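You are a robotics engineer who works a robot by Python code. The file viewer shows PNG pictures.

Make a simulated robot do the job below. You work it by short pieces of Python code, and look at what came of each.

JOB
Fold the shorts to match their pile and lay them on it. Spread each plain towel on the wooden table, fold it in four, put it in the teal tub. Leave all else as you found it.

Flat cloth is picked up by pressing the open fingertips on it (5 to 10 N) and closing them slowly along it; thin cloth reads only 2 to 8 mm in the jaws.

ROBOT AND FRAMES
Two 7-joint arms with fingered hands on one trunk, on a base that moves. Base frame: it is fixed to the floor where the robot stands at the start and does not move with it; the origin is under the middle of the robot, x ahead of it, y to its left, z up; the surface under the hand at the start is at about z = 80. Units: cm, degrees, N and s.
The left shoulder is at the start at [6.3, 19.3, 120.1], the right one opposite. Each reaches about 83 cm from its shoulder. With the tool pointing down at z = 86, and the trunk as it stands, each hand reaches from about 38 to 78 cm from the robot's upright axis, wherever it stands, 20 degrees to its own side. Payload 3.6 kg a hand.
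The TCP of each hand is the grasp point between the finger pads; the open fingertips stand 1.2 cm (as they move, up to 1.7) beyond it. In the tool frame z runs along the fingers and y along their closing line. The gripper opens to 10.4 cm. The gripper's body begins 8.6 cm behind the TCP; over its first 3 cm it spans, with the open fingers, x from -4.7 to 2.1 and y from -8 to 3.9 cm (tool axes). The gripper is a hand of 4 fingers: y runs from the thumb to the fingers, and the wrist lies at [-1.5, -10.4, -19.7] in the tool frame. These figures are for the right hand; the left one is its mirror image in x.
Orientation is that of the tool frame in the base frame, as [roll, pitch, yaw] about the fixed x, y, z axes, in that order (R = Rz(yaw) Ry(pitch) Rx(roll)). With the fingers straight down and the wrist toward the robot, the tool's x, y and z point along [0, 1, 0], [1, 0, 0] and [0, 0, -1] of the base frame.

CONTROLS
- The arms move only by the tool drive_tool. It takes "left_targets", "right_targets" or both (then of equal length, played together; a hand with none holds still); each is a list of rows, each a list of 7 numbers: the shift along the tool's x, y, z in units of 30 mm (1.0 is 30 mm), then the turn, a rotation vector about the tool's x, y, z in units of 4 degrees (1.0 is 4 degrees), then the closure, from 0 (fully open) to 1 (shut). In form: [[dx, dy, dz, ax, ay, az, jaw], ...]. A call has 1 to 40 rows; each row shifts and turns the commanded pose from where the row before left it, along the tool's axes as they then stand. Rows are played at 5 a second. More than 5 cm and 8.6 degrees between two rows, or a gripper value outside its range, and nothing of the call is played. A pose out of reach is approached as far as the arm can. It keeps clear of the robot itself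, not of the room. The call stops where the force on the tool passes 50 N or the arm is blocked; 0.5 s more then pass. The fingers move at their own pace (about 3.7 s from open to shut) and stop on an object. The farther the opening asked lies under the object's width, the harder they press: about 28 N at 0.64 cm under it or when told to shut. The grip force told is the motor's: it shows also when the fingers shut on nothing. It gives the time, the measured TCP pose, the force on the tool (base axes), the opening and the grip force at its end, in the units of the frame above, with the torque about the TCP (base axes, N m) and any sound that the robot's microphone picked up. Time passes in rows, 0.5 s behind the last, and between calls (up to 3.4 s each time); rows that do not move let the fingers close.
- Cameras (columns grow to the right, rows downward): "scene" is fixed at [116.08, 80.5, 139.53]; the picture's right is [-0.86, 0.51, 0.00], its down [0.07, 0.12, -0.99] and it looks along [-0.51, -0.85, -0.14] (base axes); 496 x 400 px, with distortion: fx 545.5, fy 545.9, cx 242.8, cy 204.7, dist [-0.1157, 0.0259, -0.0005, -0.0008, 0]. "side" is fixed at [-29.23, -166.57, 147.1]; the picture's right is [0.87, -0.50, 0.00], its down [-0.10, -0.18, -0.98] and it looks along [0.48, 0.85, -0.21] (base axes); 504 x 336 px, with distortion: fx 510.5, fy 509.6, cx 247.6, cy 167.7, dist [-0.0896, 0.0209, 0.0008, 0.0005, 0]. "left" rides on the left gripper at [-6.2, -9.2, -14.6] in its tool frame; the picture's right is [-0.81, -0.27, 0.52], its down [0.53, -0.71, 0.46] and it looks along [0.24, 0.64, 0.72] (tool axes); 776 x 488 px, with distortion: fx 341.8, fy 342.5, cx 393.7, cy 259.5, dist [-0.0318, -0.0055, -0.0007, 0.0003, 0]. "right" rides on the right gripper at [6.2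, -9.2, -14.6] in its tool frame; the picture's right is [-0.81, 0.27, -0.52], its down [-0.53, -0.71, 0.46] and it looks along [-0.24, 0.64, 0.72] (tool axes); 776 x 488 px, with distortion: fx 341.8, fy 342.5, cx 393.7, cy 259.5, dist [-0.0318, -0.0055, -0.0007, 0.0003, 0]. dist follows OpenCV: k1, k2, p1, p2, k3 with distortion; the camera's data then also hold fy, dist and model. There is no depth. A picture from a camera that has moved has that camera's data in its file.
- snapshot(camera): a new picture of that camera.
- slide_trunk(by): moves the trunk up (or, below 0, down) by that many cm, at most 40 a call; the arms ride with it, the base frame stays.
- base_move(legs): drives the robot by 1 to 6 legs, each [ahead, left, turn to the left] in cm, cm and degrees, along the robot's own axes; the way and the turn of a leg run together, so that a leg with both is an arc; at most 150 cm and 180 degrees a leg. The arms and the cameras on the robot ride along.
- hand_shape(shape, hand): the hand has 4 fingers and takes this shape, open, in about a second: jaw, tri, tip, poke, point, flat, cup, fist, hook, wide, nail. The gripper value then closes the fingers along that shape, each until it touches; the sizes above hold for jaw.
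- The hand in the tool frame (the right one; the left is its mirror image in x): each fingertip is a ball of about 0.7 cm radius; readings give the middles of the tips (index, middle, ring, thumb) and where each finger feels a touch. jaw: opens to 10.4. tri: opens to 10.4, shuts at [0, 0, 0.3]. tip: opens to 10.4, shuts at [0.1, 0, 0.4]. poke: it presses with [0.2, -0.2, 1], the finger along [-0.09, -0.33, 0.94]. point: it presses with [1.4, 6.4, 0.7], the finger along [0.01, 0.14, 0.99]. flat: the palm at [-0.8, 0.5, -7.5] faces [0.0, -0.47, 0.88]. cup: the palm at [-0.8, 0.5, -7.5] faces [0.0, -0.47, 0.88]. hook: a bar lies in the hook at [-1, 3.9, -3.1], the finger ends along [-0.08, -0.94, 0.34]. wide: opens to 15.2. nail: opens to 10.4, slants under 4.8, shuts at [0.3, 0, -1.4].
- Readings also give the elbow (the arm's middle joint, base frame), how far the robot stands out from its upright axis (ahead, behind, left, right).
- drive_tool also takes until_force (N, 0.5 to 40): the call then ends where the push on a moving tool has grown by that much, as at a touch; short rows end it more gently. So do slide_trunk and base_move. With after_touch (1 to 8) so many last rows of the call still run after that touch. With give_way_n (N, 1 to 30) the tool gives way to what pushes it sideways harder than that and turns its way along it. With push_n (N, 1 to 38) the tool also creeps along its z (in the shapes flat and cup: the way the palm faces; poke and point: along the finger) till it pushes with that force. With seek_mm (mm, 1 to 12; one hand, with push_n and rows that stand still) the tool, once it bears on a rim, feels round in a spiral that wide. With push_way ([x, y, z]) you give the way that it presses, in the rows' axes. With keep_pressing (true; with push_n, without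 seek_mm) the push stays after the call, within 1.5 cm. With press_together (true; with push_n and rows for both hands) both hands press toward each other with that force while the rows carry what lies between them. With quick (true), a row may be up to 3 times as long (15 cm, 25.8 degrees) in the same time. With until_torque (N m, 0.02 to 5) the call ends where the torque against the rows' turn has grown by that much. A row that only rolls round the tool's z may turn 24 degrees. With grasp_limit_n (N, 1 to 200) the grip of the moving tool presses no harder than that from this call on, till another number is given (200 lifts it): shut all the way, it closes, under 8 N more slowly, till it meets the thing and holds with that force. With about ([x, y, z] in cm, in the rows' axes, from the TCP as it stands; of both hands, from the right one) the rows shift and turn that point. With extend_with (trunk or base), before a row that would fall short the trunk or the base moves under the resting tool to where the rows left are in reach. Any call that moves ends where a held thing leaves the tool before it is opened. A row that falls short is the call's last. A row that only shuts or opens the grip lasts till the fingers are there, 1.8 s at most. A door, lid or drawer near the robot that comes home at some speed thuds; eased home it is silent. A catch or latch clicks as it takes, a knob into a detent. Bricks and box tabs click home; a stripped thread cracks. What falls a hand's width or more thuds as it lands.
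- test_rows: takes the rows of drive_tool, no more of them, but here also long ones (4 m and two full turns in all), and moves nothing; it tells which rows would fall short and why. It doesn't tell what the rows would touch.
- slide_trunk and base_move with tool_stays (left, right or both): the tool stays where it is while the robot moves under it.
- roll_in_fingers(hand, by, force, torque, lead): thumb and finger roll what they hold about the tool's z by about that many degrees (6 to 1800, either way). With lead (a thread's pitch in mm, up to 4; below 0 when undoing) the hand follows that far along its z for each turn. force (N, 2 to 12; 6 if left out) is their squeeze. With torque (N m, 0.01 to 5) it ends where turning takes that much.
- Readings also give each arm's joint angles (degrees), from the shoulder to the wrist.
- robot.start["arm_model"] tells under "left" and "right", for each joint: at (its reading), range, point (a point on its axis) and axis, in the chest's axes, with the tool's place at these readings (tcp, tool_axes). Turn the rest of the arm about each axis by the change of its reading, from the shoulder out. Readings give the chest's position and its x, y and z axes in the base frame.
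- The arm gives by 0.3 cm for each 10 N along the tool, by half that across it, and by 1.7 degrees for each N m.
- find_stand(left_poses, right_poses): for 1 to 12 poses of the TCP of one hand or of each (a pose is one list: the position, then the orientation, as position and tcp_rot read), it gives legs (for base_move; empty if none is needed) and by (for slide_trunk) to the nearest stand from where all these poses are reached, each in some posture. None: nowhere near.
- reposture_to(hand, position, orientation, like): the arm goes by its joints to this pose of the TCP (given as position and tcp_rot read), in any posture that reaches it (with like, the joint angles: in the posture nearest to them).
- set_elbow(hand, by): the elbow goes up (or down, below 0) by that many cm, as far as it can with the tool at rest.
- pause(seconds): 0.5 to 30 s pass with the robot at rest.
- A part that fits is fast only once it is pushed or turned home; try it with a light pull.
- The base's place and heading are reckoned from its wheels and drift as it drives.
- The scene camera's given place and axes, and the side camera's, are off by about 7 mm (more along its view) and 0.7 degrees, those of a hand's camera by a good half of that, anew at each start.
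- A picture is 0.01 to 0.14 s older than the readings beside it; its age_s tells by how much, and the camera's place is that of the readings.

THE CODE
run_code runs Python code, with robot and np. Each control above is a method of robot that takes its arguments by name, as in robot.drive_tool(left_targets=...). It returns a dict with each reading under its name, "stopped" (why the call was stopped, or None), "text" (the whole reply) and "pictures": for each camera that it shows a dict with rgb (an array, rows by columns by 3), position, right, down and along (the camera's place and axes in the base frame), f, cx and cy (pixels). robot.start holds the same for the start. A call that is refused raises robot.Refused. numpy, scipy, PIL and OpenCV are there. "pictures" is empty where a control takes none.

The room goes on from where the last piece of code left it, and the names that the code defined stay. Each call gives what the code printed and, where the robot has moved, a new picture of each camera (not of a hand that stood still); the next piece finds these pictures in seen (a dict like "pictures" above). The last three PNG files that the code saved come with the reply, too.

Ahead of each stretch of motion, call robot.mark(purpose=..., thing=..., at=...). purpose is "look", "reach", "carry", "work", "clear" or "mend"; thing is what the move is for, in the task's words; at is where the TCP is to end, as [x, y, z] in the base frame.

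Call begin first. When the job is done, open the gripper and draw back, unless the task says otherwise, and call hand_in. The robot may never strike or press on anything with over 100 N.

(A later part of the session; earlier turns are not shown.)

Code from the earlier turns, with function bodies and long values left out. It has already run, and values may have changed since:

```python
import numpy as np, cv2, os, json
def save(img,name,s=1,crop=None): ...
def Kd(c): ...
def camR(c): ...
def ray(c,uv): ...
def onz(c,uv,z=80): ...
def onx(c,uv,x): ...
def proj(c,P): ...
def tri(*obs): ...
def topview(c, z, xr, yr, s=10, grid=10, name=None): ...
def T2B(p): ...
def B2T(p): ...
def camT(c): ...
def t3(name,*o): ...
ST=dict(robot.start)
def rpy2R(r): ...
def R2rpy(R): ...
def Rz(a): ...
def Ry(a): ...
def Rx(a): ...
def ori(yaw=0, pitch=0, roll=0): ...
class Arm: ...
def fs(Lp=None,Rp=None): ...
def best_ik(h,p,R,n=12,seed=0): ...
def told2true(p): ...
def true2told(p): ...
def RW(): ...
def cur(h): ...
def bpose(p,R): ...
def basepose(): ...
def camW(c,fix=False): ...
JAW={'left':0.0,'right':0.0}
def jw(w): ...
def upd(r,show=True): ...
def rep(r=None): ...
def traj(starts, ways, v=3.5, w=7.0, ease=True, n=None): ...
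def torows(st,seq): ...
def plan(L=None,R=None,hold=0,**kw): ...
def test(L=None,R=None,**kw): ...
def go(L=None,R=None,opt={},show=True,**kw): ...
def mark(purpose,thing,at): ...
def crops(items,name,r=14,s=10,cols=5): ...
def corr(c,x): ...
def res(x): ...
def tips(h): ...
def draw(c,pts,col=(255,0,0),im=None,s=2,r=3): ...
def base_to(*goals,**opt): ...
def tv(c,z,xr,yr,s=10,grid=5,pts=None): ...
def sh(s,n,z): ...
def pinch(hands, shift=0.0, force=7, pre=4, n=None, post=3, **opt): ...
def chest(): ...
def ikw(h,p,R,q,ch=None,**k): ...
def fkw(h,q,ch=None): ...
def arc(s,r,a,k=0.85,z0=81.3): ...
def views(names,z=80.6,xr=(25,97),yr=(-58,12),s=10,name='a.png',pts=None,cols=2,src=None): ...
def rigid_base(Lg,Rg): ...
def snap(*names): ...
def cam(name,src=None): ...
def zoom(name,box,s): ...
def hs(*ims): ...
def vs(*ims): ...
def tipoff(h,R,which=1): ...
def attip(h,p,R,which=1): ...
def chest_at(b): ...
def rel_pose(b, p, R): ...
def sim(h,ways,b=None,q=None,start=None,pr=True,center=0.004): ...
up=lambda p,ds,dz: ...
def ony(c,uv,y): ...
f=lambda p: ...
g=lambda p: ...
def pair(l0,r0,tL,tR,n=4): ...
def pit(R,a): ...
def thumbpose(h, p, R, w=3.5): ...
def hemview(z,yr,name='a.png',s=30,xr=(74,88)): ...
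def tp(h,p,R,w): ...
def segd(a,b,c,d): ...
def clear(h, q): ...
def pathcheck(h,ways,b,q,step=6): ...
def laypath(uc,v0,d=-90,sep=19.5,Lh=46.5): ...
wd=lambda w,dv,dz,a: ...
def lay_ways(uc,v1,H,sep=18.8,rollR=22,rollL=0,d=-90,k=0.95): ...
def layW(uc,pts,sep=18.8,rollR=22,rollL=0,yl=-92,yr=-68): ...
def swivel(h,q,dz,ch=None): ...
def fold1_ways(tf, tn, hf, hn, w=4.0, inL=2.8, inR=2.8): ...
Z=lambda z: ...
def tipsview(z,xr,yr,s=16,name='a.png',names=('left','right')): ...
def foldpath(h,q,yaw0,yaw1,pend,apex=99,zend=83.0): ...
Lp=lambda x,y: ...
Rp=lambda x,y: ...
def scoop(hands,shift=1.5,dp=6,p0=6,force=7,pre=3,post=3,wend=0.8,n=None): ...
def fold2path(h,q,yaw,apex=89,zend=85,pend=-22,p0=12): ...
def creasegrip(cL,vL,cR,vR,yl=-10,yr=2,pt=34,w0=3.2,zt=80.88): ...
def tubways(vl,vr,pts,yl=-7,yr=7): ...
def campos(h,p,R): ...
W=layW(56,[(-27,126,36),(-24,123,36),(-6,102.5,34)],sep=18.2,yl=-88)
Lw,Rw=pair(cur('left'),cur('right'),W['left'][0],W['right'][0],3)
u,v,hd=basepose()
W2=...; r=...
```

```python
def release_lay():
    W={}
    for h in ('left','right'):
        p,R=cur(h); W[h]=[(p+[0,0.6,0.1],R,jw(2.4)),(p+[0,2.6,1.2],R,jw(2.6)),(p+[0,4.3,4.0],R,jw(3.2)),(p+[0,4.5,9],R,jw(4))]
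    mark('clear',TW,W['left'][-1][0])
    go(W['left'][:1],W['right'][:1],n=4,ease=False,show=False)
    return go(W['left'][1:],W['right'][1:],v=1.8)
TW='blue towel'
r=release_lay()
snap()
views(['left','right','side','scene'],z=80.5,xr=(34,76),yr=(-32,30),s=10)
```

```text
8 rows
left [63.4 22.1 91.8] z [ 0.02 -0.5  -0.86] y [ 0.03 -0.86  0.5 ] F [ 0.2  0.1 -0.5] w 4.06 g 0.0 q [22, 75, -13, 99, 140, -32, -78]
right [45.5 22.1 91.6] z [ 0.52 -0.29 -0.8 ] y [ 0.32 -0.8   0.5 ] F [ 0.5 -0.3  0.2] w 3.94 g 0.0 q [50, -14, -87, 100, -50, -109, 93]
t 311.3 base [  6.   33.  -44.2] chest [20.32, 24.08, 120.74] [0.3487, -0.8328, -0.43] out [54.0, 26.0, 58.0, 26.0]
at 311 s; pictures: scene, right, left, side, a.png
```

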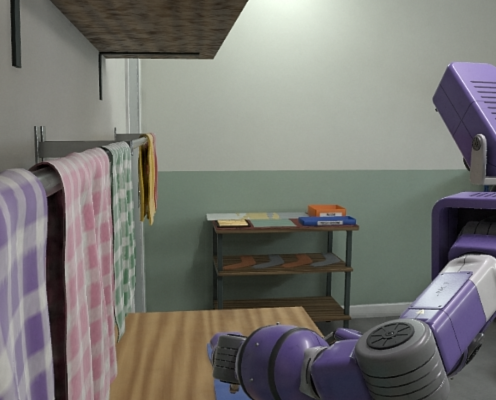

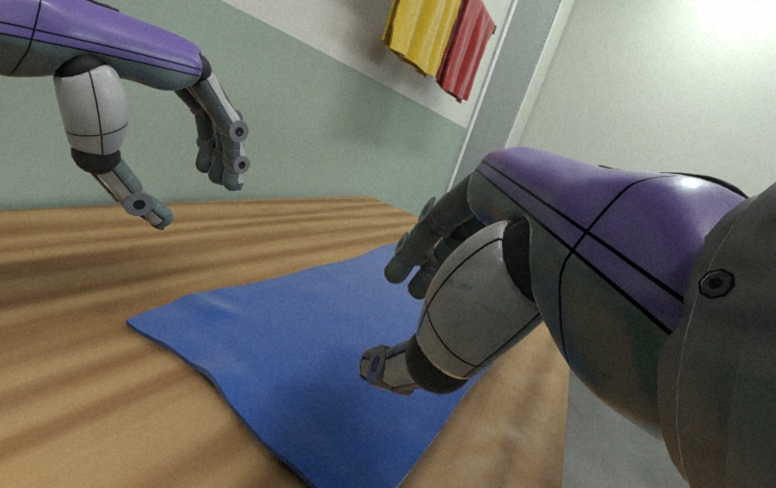

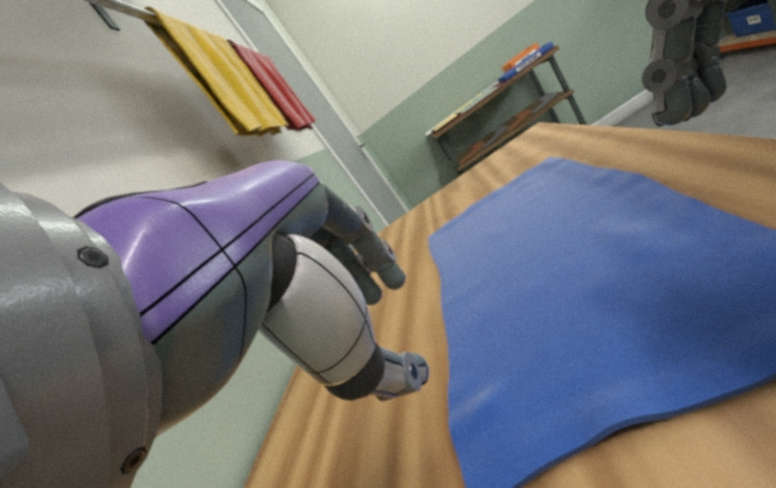

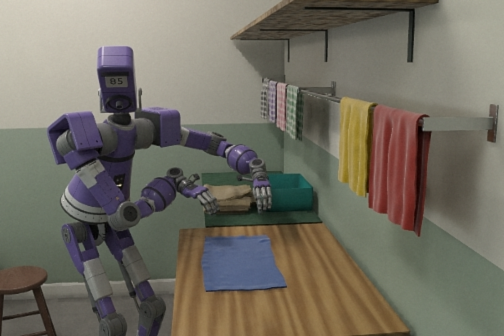

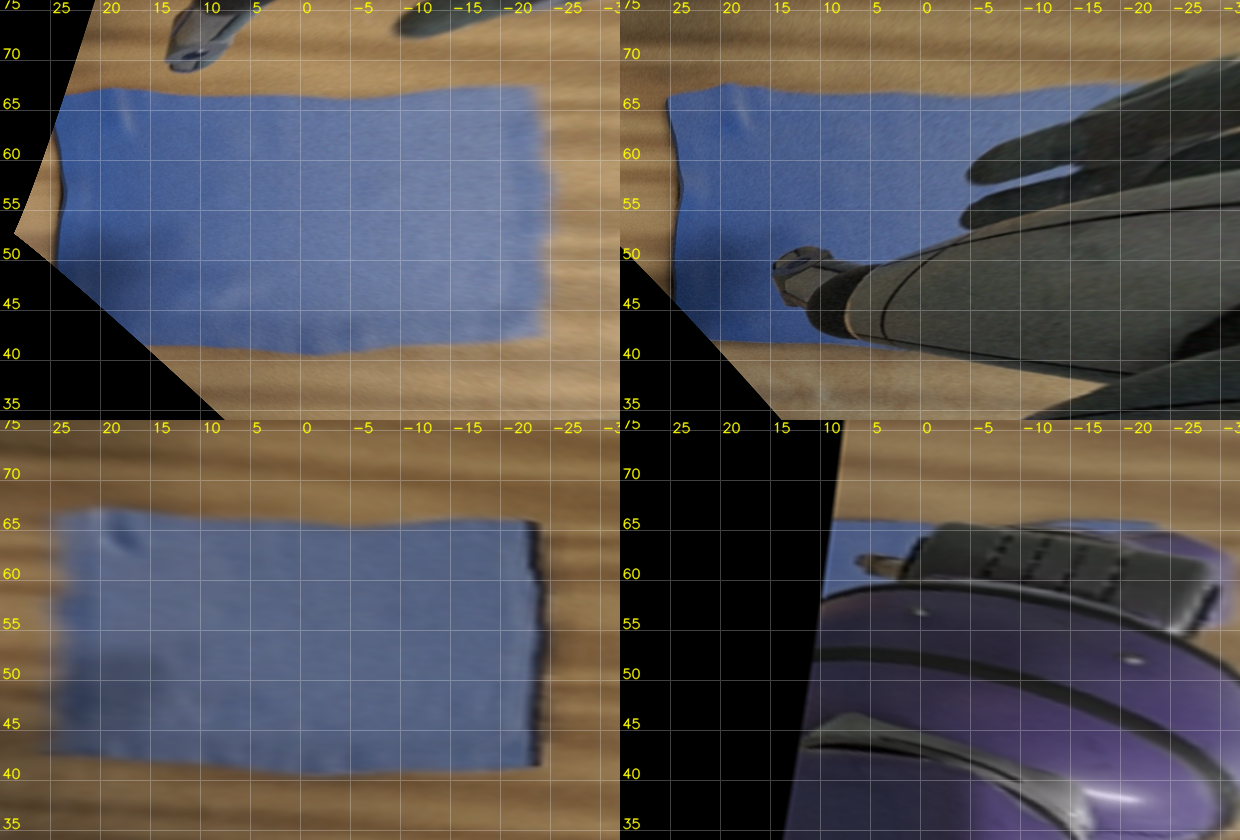

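```python
b=(9.5,-5,0)
def rel(h,b):
    p,R=cur(h); u,v,hd=basepose(); M=Rz(b[2]-hd)
    return (M@(p-[u,v,0])+[b[0],b[1],0],M@R)
print(rel('left',b)[0],rel('right',b)[0])
WL=[((62.5,23.3,88),ori(-90,4)),((62.5,23.3,81.3),ori(-90,4)),((62.5,21.8,81.3),ori(-90,9)),((62.5,1,101),ori(-90,0)),((62.5,-18,84),ori(-90,-15))]
WR=[((44,19,92),ori(30,10,10)),((44.7,23.3,88),ori(90,-2)),((44.7,23.3,81.3),ori(90,-2)),((44.7,1,101),ori(90,8)),((44.7,-18,84),ori(90,20))]
sim('left',WL,b=b); sim('right',WR,b=b)
print(robot.start['arm_model']['left']['range'])
```

```text
[58.24575452 27.2215179  91.79      ] [45.45932819 14.69323783 91.65      ]
  left [62. 23. 88.] q [78, 47, -46, 63, 102, -87, -84] err 0.0 elbow [ 35.  36. 108.]
  left [62. 23. 81.] q [75, 42, -48, 53, 101, -83, -93] err 0.0 elbow [ 36.  34. 105.]
  left [62. 22. 81.] q [74, 40, -46, 51, 104, -84, -95] err 0.0 elbow [ 36.  33. 105.]
  left [ 62.   1. 101.] q [94, 30, -54, 84, 93, -85, -43] err 0.0 elbow [ 42.  28. 111.]
  left [ 62. -18.  84.] q [92, -7, -73, 46, 74, -71, -42] err 0.0 elbow [ 44.   8. 108.]
  right [44. 19. 92.] q [60, -7, -72, 111, 2, -89, 54] err 0.0 elbow [ 34. -17.  95.]
  right [45. 23. 88.] q [80, -13, -75, 79, 55, -68, -7] err 0.0 elbow [ 40. -14. 103.]
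  right [45. 23. 81.] q [75, -13, -79, 72, 54, -60, -12] err 0.0 elbow [ 39. -14. 101.]
  right [ 45.   1. 101.] q [83, 29, -56, 125, 79, -74, -6] err 0.0 elbow [ 40. -37. 106.]
  right [ 45. -18.  84.] q [44, 62, -44, 112, 112, -52, -74] err 0.0 elbow [ 23. -51. 105.]
[[-66.0, 170.0], [-23.0, 147.0], [-147.0, 147.0], [2.0, 144.0], [-164.0, 164.0], [-115.0, 115.0], [-172.0, 172.0]]
at 311 s; pictures: none, as the robot has not moved
```

```python
mark('reach','blue towel',(62.5,23.3,81.3))
r=base_to(b)
WL=[((61,25,91),ori(-68,15),jw(4)),((62.5,23.3,87.5),ori(-90,4),jw(4))]
WR=[((44,19,91.5),ori(35,10,10),jw(4)),((44.7,23.3,87.5),ori(90,-2),jw(4))]
t=test(WL,WR,v=4,w=8)
if 'every row' in t['text'] and not r['stopped']:
    r=go(WL,WR,v=4,w=8)
    snap()
    views(['left','right','side','scene'],z=80.5,xr=(36,72),yr=(-28,32),s=13,pts=np.vstack([tips('left'),tips('right')]))
```

```text
left [58.2 27.6 91.8] z [ 0.36 -0.35 -0.86] y [ 0.62 -0.6   0.5 ] F [-0.1  0.1 -0.4] w 4.06 g 0.0 q [22, 75, -13, 98, 140, -32, -78]
right [45.5 15.  91.6] z [ 0.58  0.16 -0.8 ] y [ 0.79 -0.35  0.5 ] F [ 0.4 -0.   0.6] w 3.94 g 0.1 q [50, -14, -87, 100, -50, -109, 93]
t 315.2 base [ 9.  -4.6  0.4] chest [10.88, -9.72, 120.74] [0.8316, -0.3516, -0.4299] out [54.0, 26.0, 58.0, 26.0]
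16 rows: every row is in reach
left fingertips at the last pose, as now bent (base frame): [[65.0, -5.5, 87.3], [66.6, -6.1, 87.3], [68.1, -6.9, 87.7], [67.8, -0.7, 87.0]]
right fingertips at the last pose, as now bent (base frame): [[50.8, 6.5, 87.0], [52.4, 5.9, 87.0], [54.0, 5.3, 87.4], [49.2, 1.2, 87.3]]
16 rows
left [62.5 23.3 87.5] z [ 0.   -0.07 -1.  ] y [-0.   -1.    0.07] F [-0.   0.3 -0.1] w 4.06 g 0.1 q [78, 46, -46, 63, 102, -87, -85]
right [44.7 23.4 87.5] z [-0.   -0.03 -1.  ] y [-0.    1.   -0.03] F [0.2 0.1 0. ] w 3.94 g 0.1 q [93, -10, -89, 80, 67, -56, 0]
t 318.9 base [ 9.  -4.6  0.4] chest [10.9, -9.71, 120.75] [0.8316, -0.3517, -0.4298] out [59.0, 26.0, 50.0, 26.0]
at 319 s; pictures: scene, right, left, side, a.png
```

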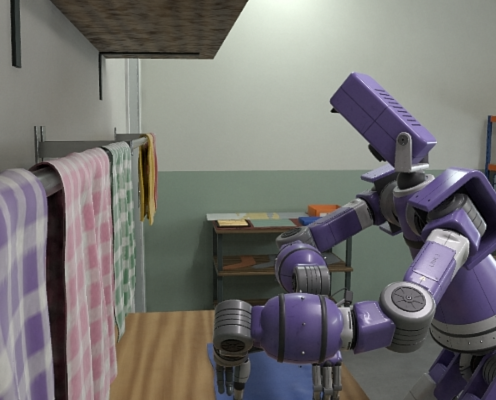

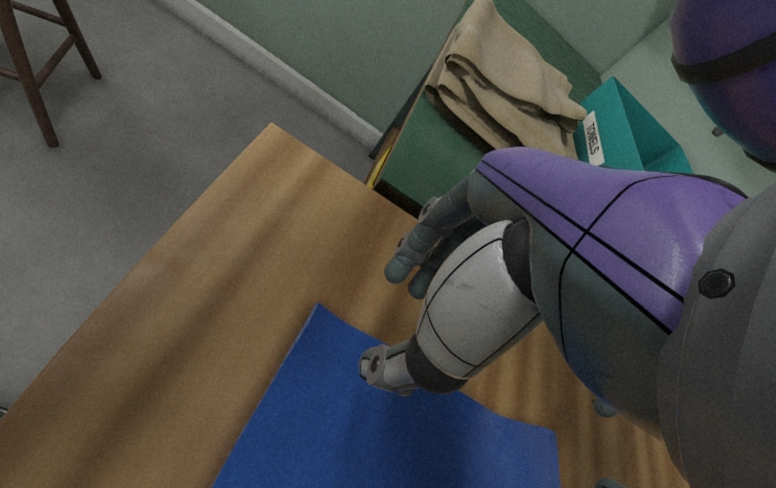

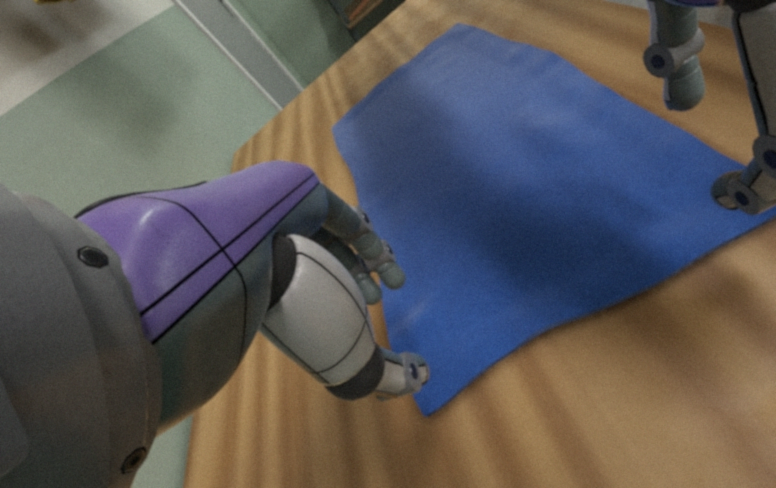

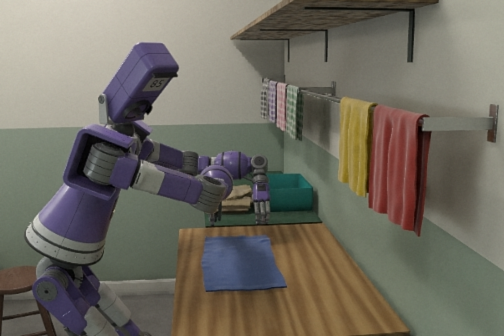

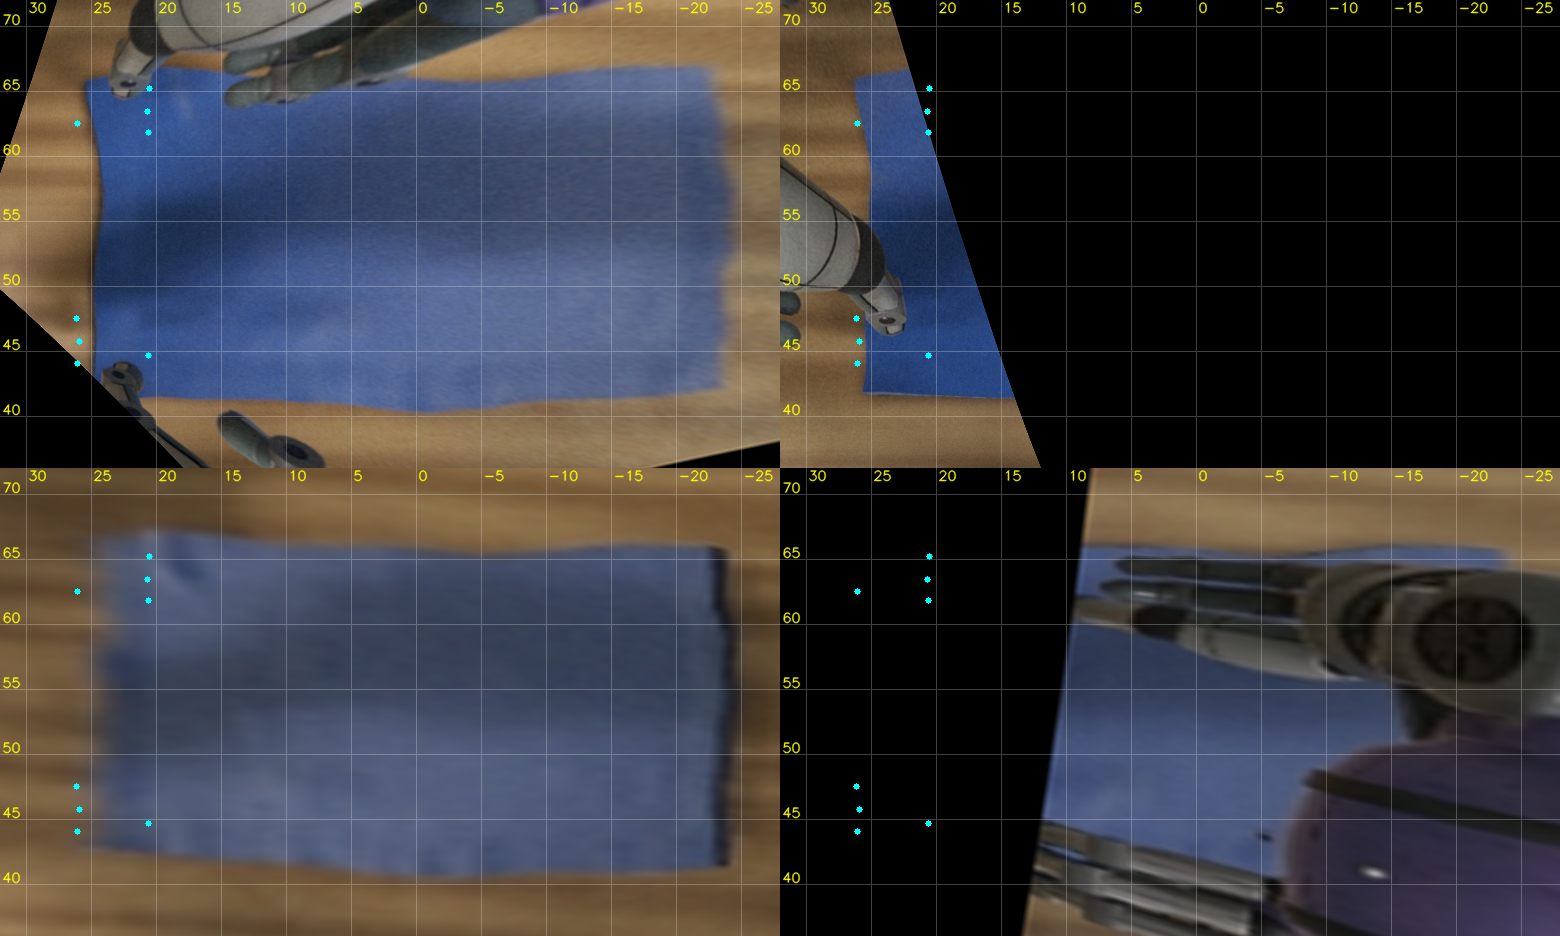

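```python
def scoop(hands,shift,dp,p0,force=7,pre=3,post=3,wend=0.6,n=None):
    rows={}; g=lambda x,h: x[h] if isinstance(x,dict) else x
    m=n or int(np.ceil((jw(wend)-min(JAW[h] for h in hands))*3.7*5))+3
    for h in hands:
        j0=JAW[h]; s=g(shift,h); rr=[[0,0,0,0,0,0,j0]]*pre
        for i in range(m):
            p=np.radians(g(p0,h)+g(dp,h)*i/m)
            rr.append([0,s/3/m*np.cos(p),s/3/m*np.sin(p),-g(dp,h)/4/m,0,0,j0+(jw(wend)-j0)*(i+1)/m])
        rows[h+'_targets']=rr+[[0,0,0,0,0,0,1.0]]*post
    r=robot.drive_tool(**rows,push_n=force)
    for h in hands: JAW[h]=1.0
    return upd(r)
def fold1_grip(uL,hemL,uR,hemR,a=0,w=4.2):
    RL=ori(-90+a,4); RR=ori(90+a,-2); e=Rz(a)@np.array([0,1.,0])
    pl=np.array([uL,hemL,0])-e*(w/2+0.75-0.85); pr=np.array([uR,hemR,0])-e*(w/2+0.75-0.8)
    r=go([(pl+[0,0,83.5],RL,jw(w)),(pl+[0,0,81.5],RL,jw(w))],[(pr+[0,0,83.5],RR,jw(w)),(pr+[0,0,81.5],RR,jw(w))],v=2.2,show=False)
    print(tips('left').round(1),tips('right').round(1))
    return scoop(['left','right'],dict(left=1.7,right=-1.7),dict(left=5,right=-3),dict(left=4,right=-2))
r=fold1_grip(62.4,25.0,44.6,25.35)
print(tips('left').round(1),tips('right').round(1))
snap()
views(['left','right'],z=80.7,xr=(36,72),yr=(-28,32),s=13,pts=np.vstack([tips('left'),tips('right')]))
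```

```text
[[61.8 20.2 81.3]
 [63.5 20.2 81.3]
 [65.2 20.  81.7]
 [62.5 25.7 81. ]] [[44.  26.  80.9]
 [45.7 26.  81. ]
 [47.4 26.  81.3]
 [44.7 20.3 81.2]]
left [62.5 21.1 81.1] z [ 0.   -0.16 -0.99] y [ 0.01 -0.99  0.16] F [1.5 0.5 7.2] w 0.53 g 28.2 q [73, 40, -44, 52, 103, -83, -94]
right [44.7 21.6 81.2] z [ 0.   -0.08 -1.  ] y [ 0.    1.   -0.08] F [4.1 0.6 8.5] w 0.65 g 28.7 q [87, -10, -93, 76, 64, -53, -3]
t 324.4 base [ 9.  -4.6  0.4] chest [10.85, -9.74, 120.76] [0.8318, -0.3516, -0.4295] out [59.0, 26.0, 48.0, 26.0]
  > right_touch: [[1.0, 1.06, 1.23], -, -, -]
[[61.8 20.1 80.9]
 [63.5 20.1 81. ]
 [65.4 20.6 81.2]
 [62.3 21.6 80.9]] [[43.4 22.6 80.9]
 [45.8 22.5 80.8]
 [47.4 22.3 81.2]
 [44.3 21.1 81.2]]
at 324 s; pictures: scene, right, left, side, a.png
```

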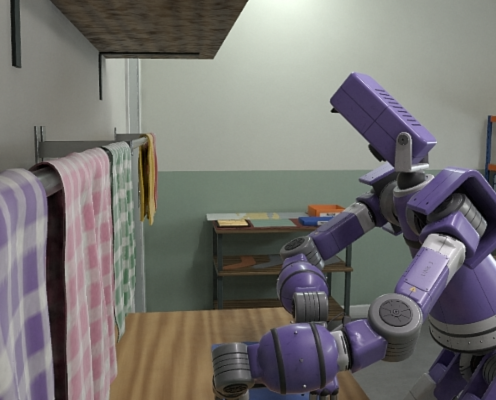

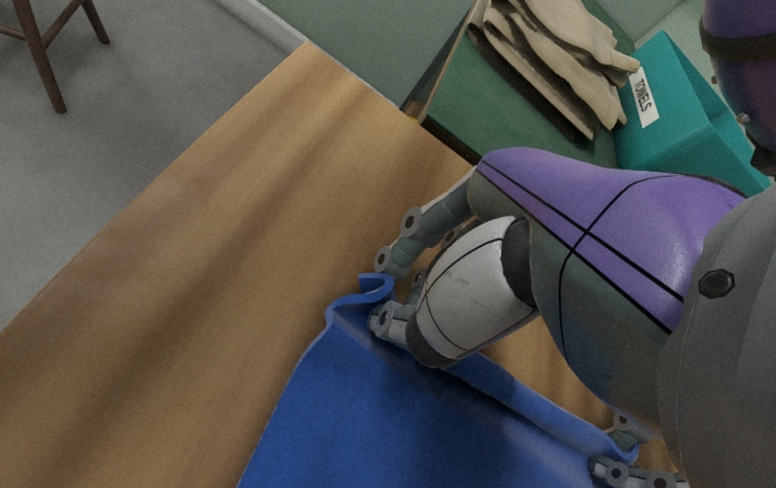

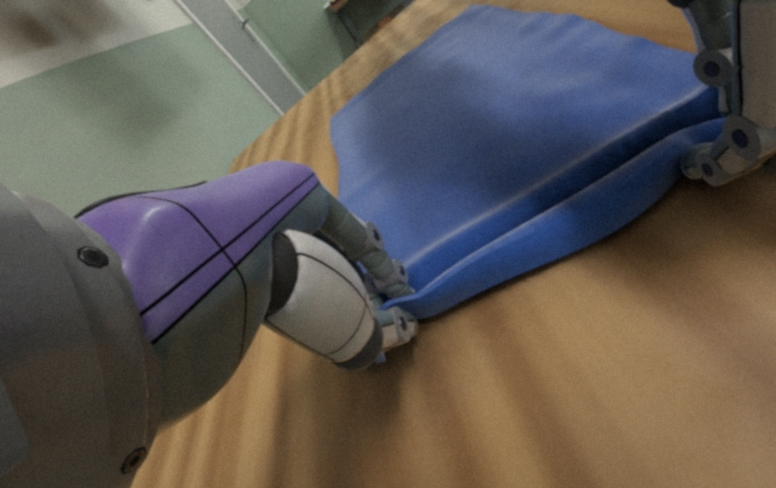

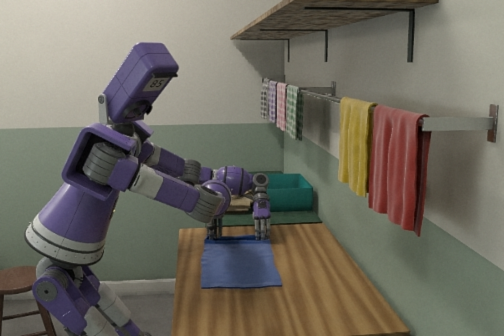

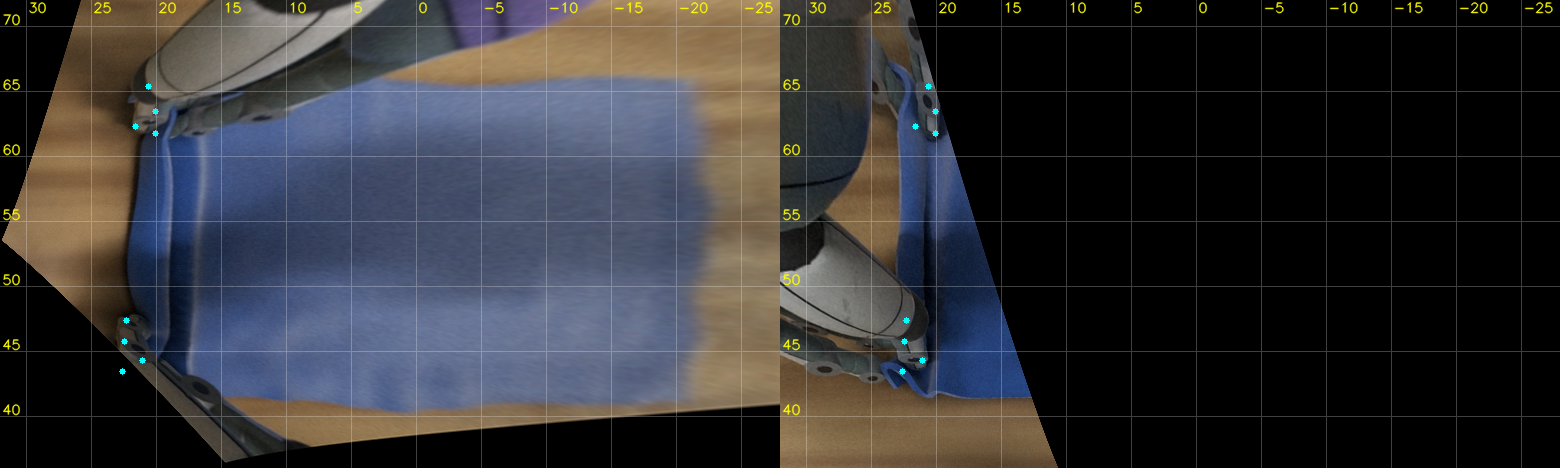

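```python
def foldpath(h,q,yaw0,yaw1,p0,pend,apex=99,zend=83.0):
    a=cur(h)[0]; q=np.array([q[0],q[1],zend]); out=[]
    for t,z,f in ((0.1,a[2]+4.5,0.1),(0.47,apex-1.0,0.4),(0.6,apex,0.55),(0.9,zend+4.5,0.95),(1,zend,1)):
        m=a+(q-a)*t; out.append((np.array([m[0],m[1],z]),ori(yaw0+(yaw1-yaw0)*t,p0+(pend-p0)*f)))
    return out
WL=foldpath('left',(62.3,-15.0),-90,-90,9,-20,apex=99.5,zend=84); WR=foldpath('right',(44.4,-14.8),90,90,-5,20,apex=99.5,zend=84)
t=test(WL,WR,v=2.4)
if 'every row' in t['text']:
    mark('work','blue towel',(62.3,-15,84))
    r=go(WL,WR,v=2.4)
    snap()
    views(['left','right','side','scene'],z=80.6,xr=(34,76),yr=(-32,14),s=13,pts=np.vstack([tips('left'),tips('right')]))
```

```text
23 rows: every row is in reach
left fingertips at the last pose, as now bent (base frame): [[50.2, -38.6, 82.8], [51.9, -39.4, 82.9], [53.7, -39.7, 83.4], [51.3, -37.7, 83.6]]
right fingertips at the last pose, as now bent (base frame): [[34.1, -29.8, 83.9], [36.4, -30.8, 83.9], [37.7, -31.7, 84.1], [34.4, -31.6, 83.6]]
23 rows
left [ 62.1 -15.   83.5] z [ 0.    0.34 -0.94] y [-0.   -0.94 -0.34] F [ 0.   0.4 -0.3] w 0.36 g 27.8 q [93, -4, -78, 51, 75, -73, -39]
right [ 44.5 -15.   83.9] z [-0.    0.33 -0.94] y [-0.    0.94  0.33] F [0.5 0.  0. ] w 0.07 g 28.1 q [64, 64, -70, 114, 116, -40, -73]
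t 329.5 base [ 9.  -4.6  0.4] chest [10.9, -9.72, 120.78] [0.8318, -0.3517, -0.4295] out [59.0, 26.0, 26.0, 53.0]
at 329 s; pictures: scene, right, left, side, a.png
```

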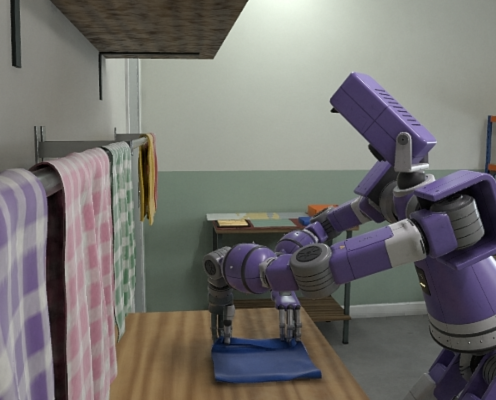

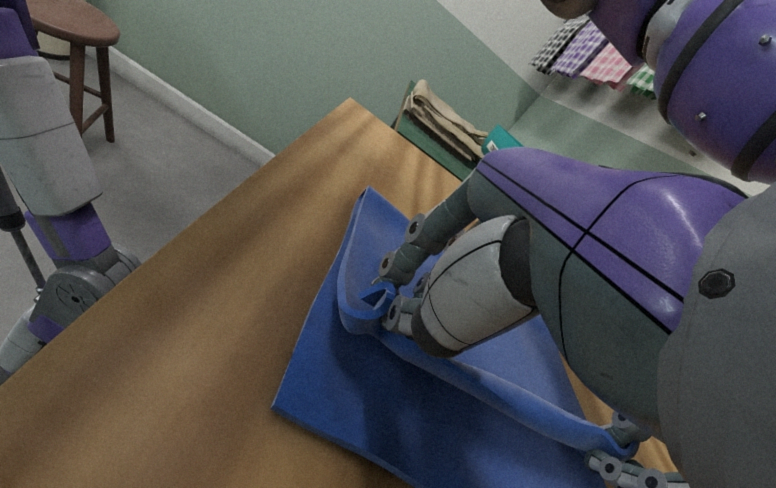

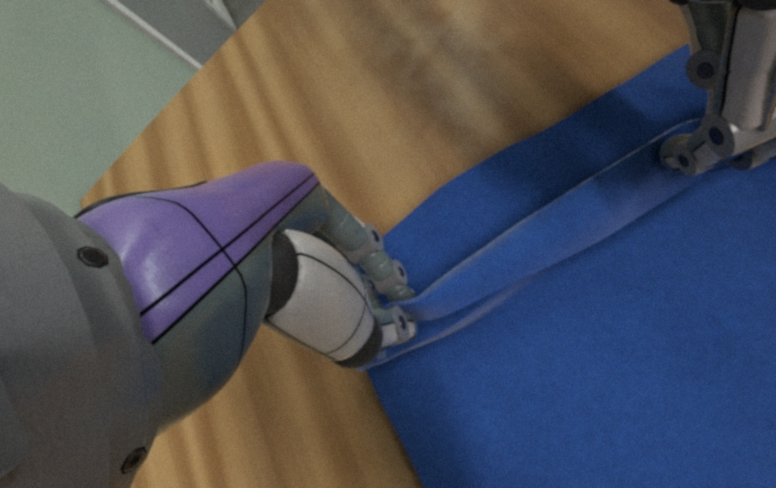

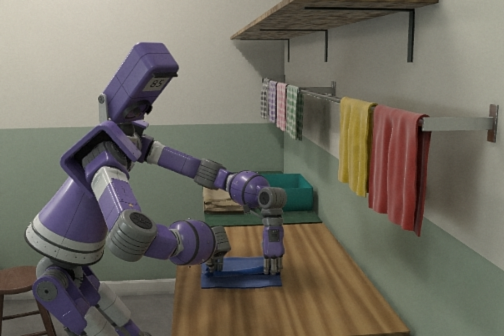

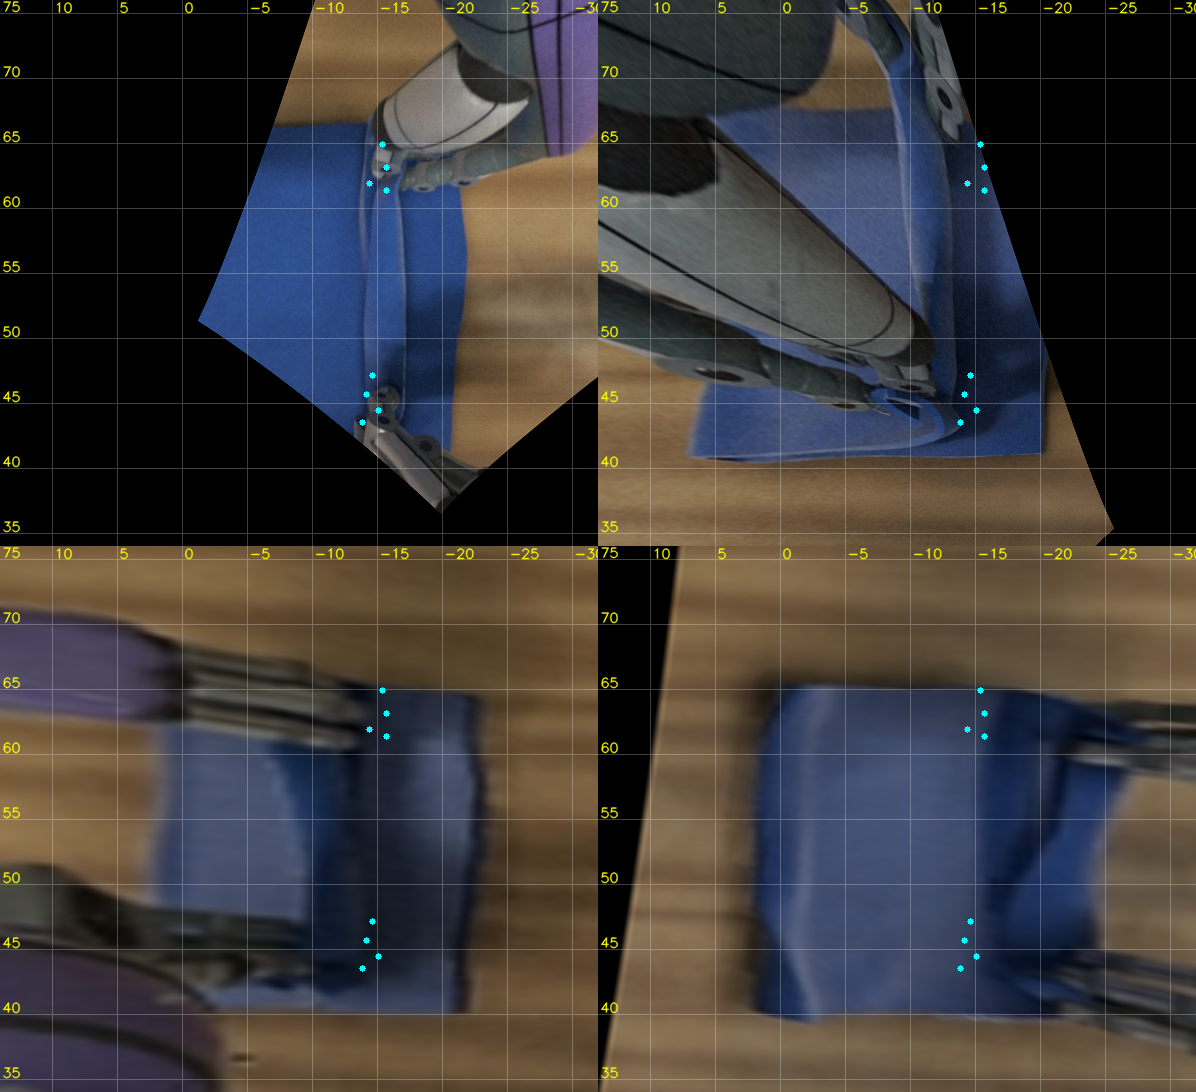

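```python
def fold1_release(d=-1):
    W={}
    for h,y,s in (('left',-90,-1),('right',90,1)):
        p,R=cur(h); y=np.degrees(np.arctan2(R[1,1],R[0,1]))
        W[h]=[(p+[0,d*0.8,0.3],ori(y,-d*s*16),jw(1.5)),(p+[0,d*1.8,0.9],ori(y,-d*s*6),jw(4.5))]
    mark('clear',TW,W['left'][-1][0]+[0,d*2,4])
    return go(W['left'],W['right'],n=7,ease=False,hold=1)
r=fold1_release()
snap()
views(['left','right','side','scene'],z=81.2,xr=(34,76),yr=(-32,14),s=13,pts=np.vstack([tips('left'),tips('right')]))
```

```text
8 rows
left [ 62.2 -16.7  84.4] z [-0.    0.1  -0.99] y [-0.   -0.99 -0.1 ] F [ 0.1  0.4 -0.3] w 4.35 g 0.1 q [92, 2, -77, 58, 84, -63, -42]
right [ 44.5 -16.7  84.8] z [-0.    0.11 -0.99] y [0.   0.99 0.11] F [0.3 0.1 0. ] w 5.02 g 0.1 q [73, 65, -74, 120, 96, -46, -50]
t 331.5 base [ 9.  -4.6  0.4] chest [10.91, -9.73, 120.69] [0.8312, -0.3515, -0.4307] out [60.0, 26.0, 26.0, 53.0]
at 331 s; pictures: scene, right, left, side, a.png
```

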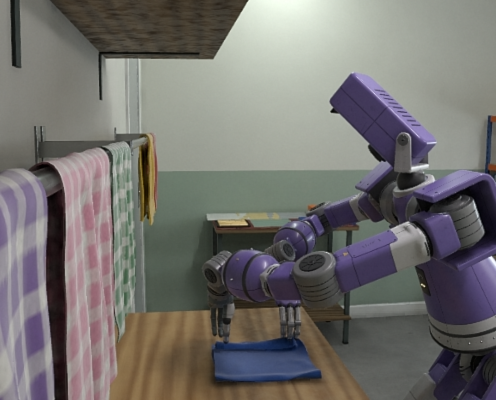

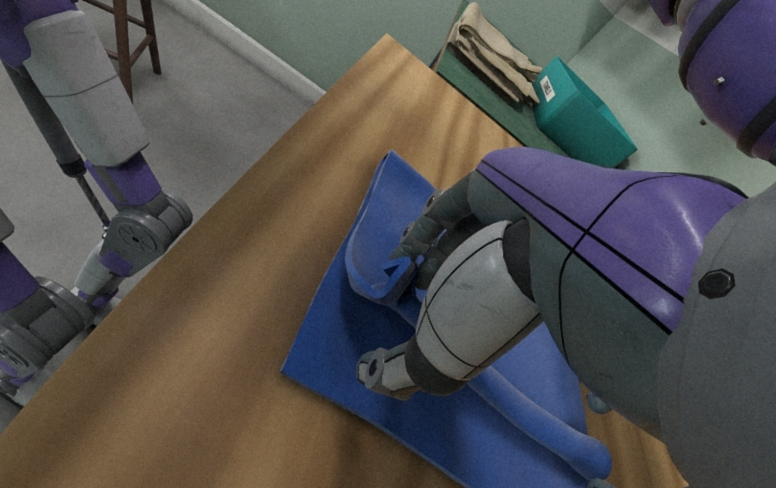

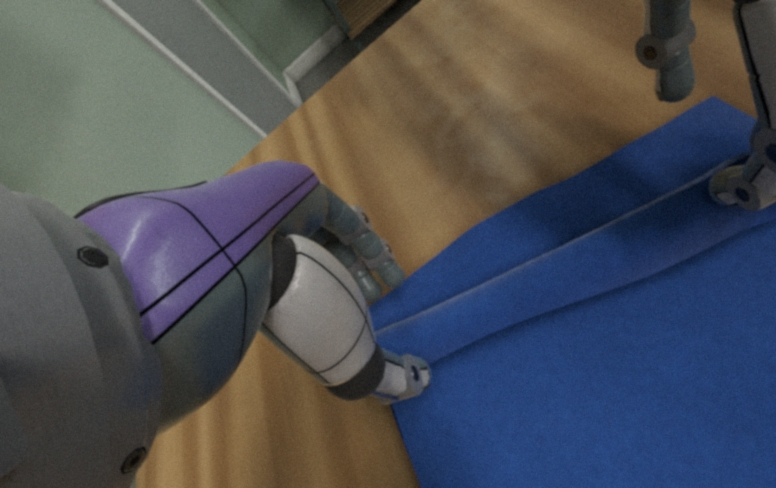

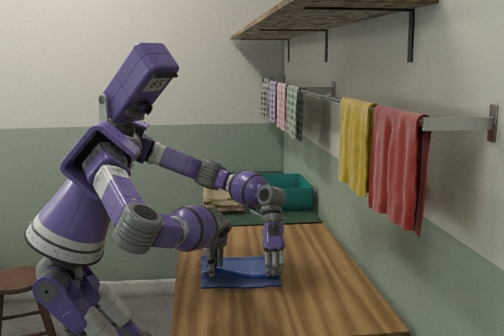

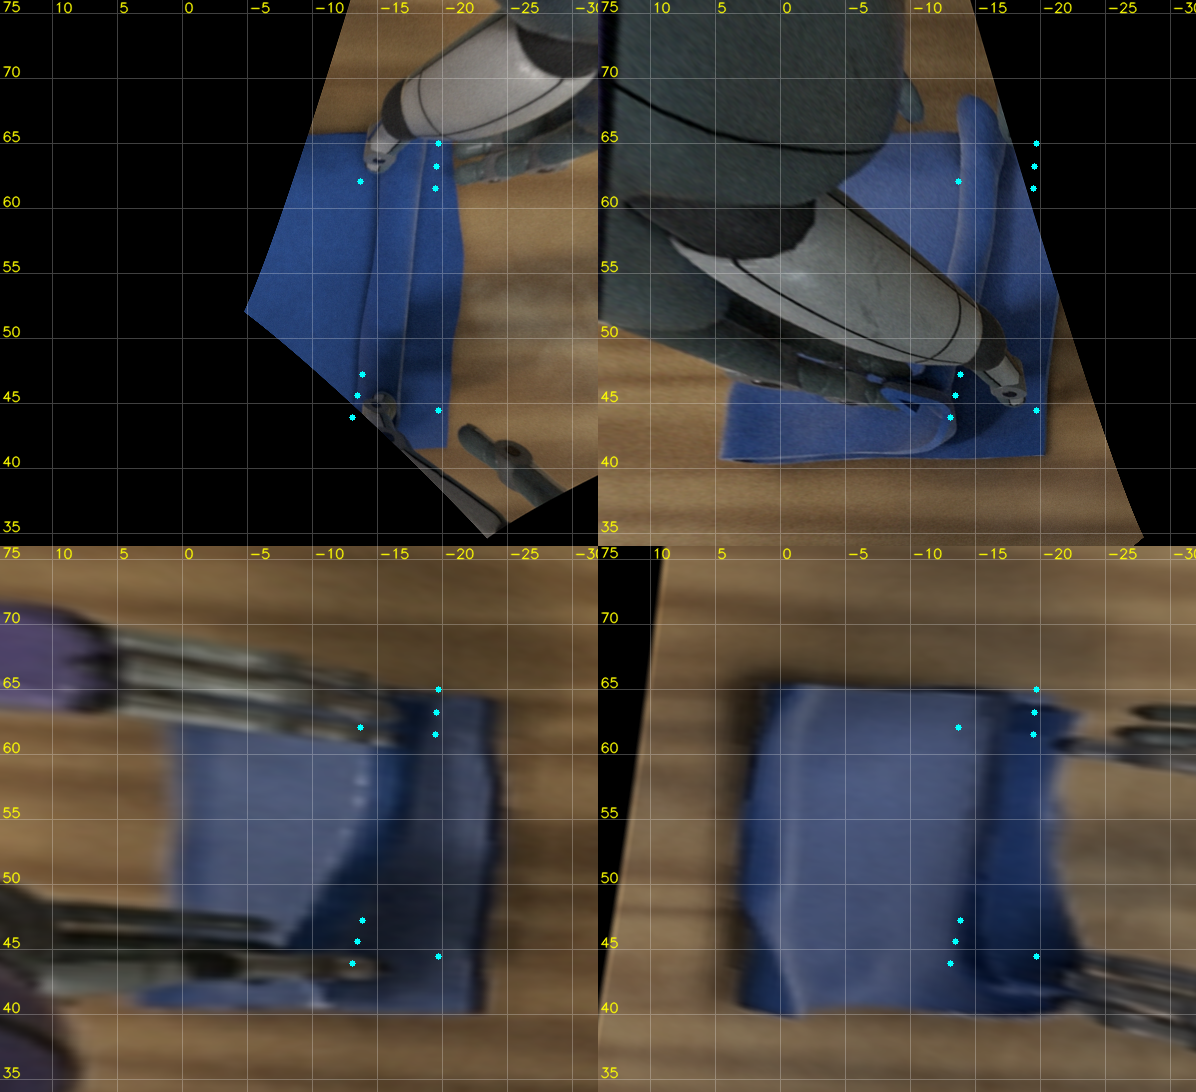

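```python
im=zoom('right',(320,190,500,350),6).astype(float); im=np.clip(255*(im/255)**0.6,0,255)
save(im,'a.png')
im=zoom('left',(640,100,776,260),6).astype(float); im=np.clip(255*(im/255)**0.6,0,255)
save(im,'b.png')
im=np.hstack([zoom('side',(190,235,240,295),12),zoom('scene',(265,305,325,365),12)]).astype(float); im=np.clip(255*(im/255)**0.6,0,255)
save(im,'c.png')
print(ST['right_fingertips'],tips('right').round(1))
```

```text
[[0.59, 3.64, 0.28], [-1.14, 3.26, 0.33], [-2.77, 2.92, -0.05], [0.02, -3.02, 0.3]] [[ 43.9 -13.1  84.9]
 [ 45.6 -13.5  84.8]
 [ 47.3 -13.8  85.1]
 [ 44.5 -19.7  84.2]]
at 331 s; pictures: a.png, b.png, c.png
```

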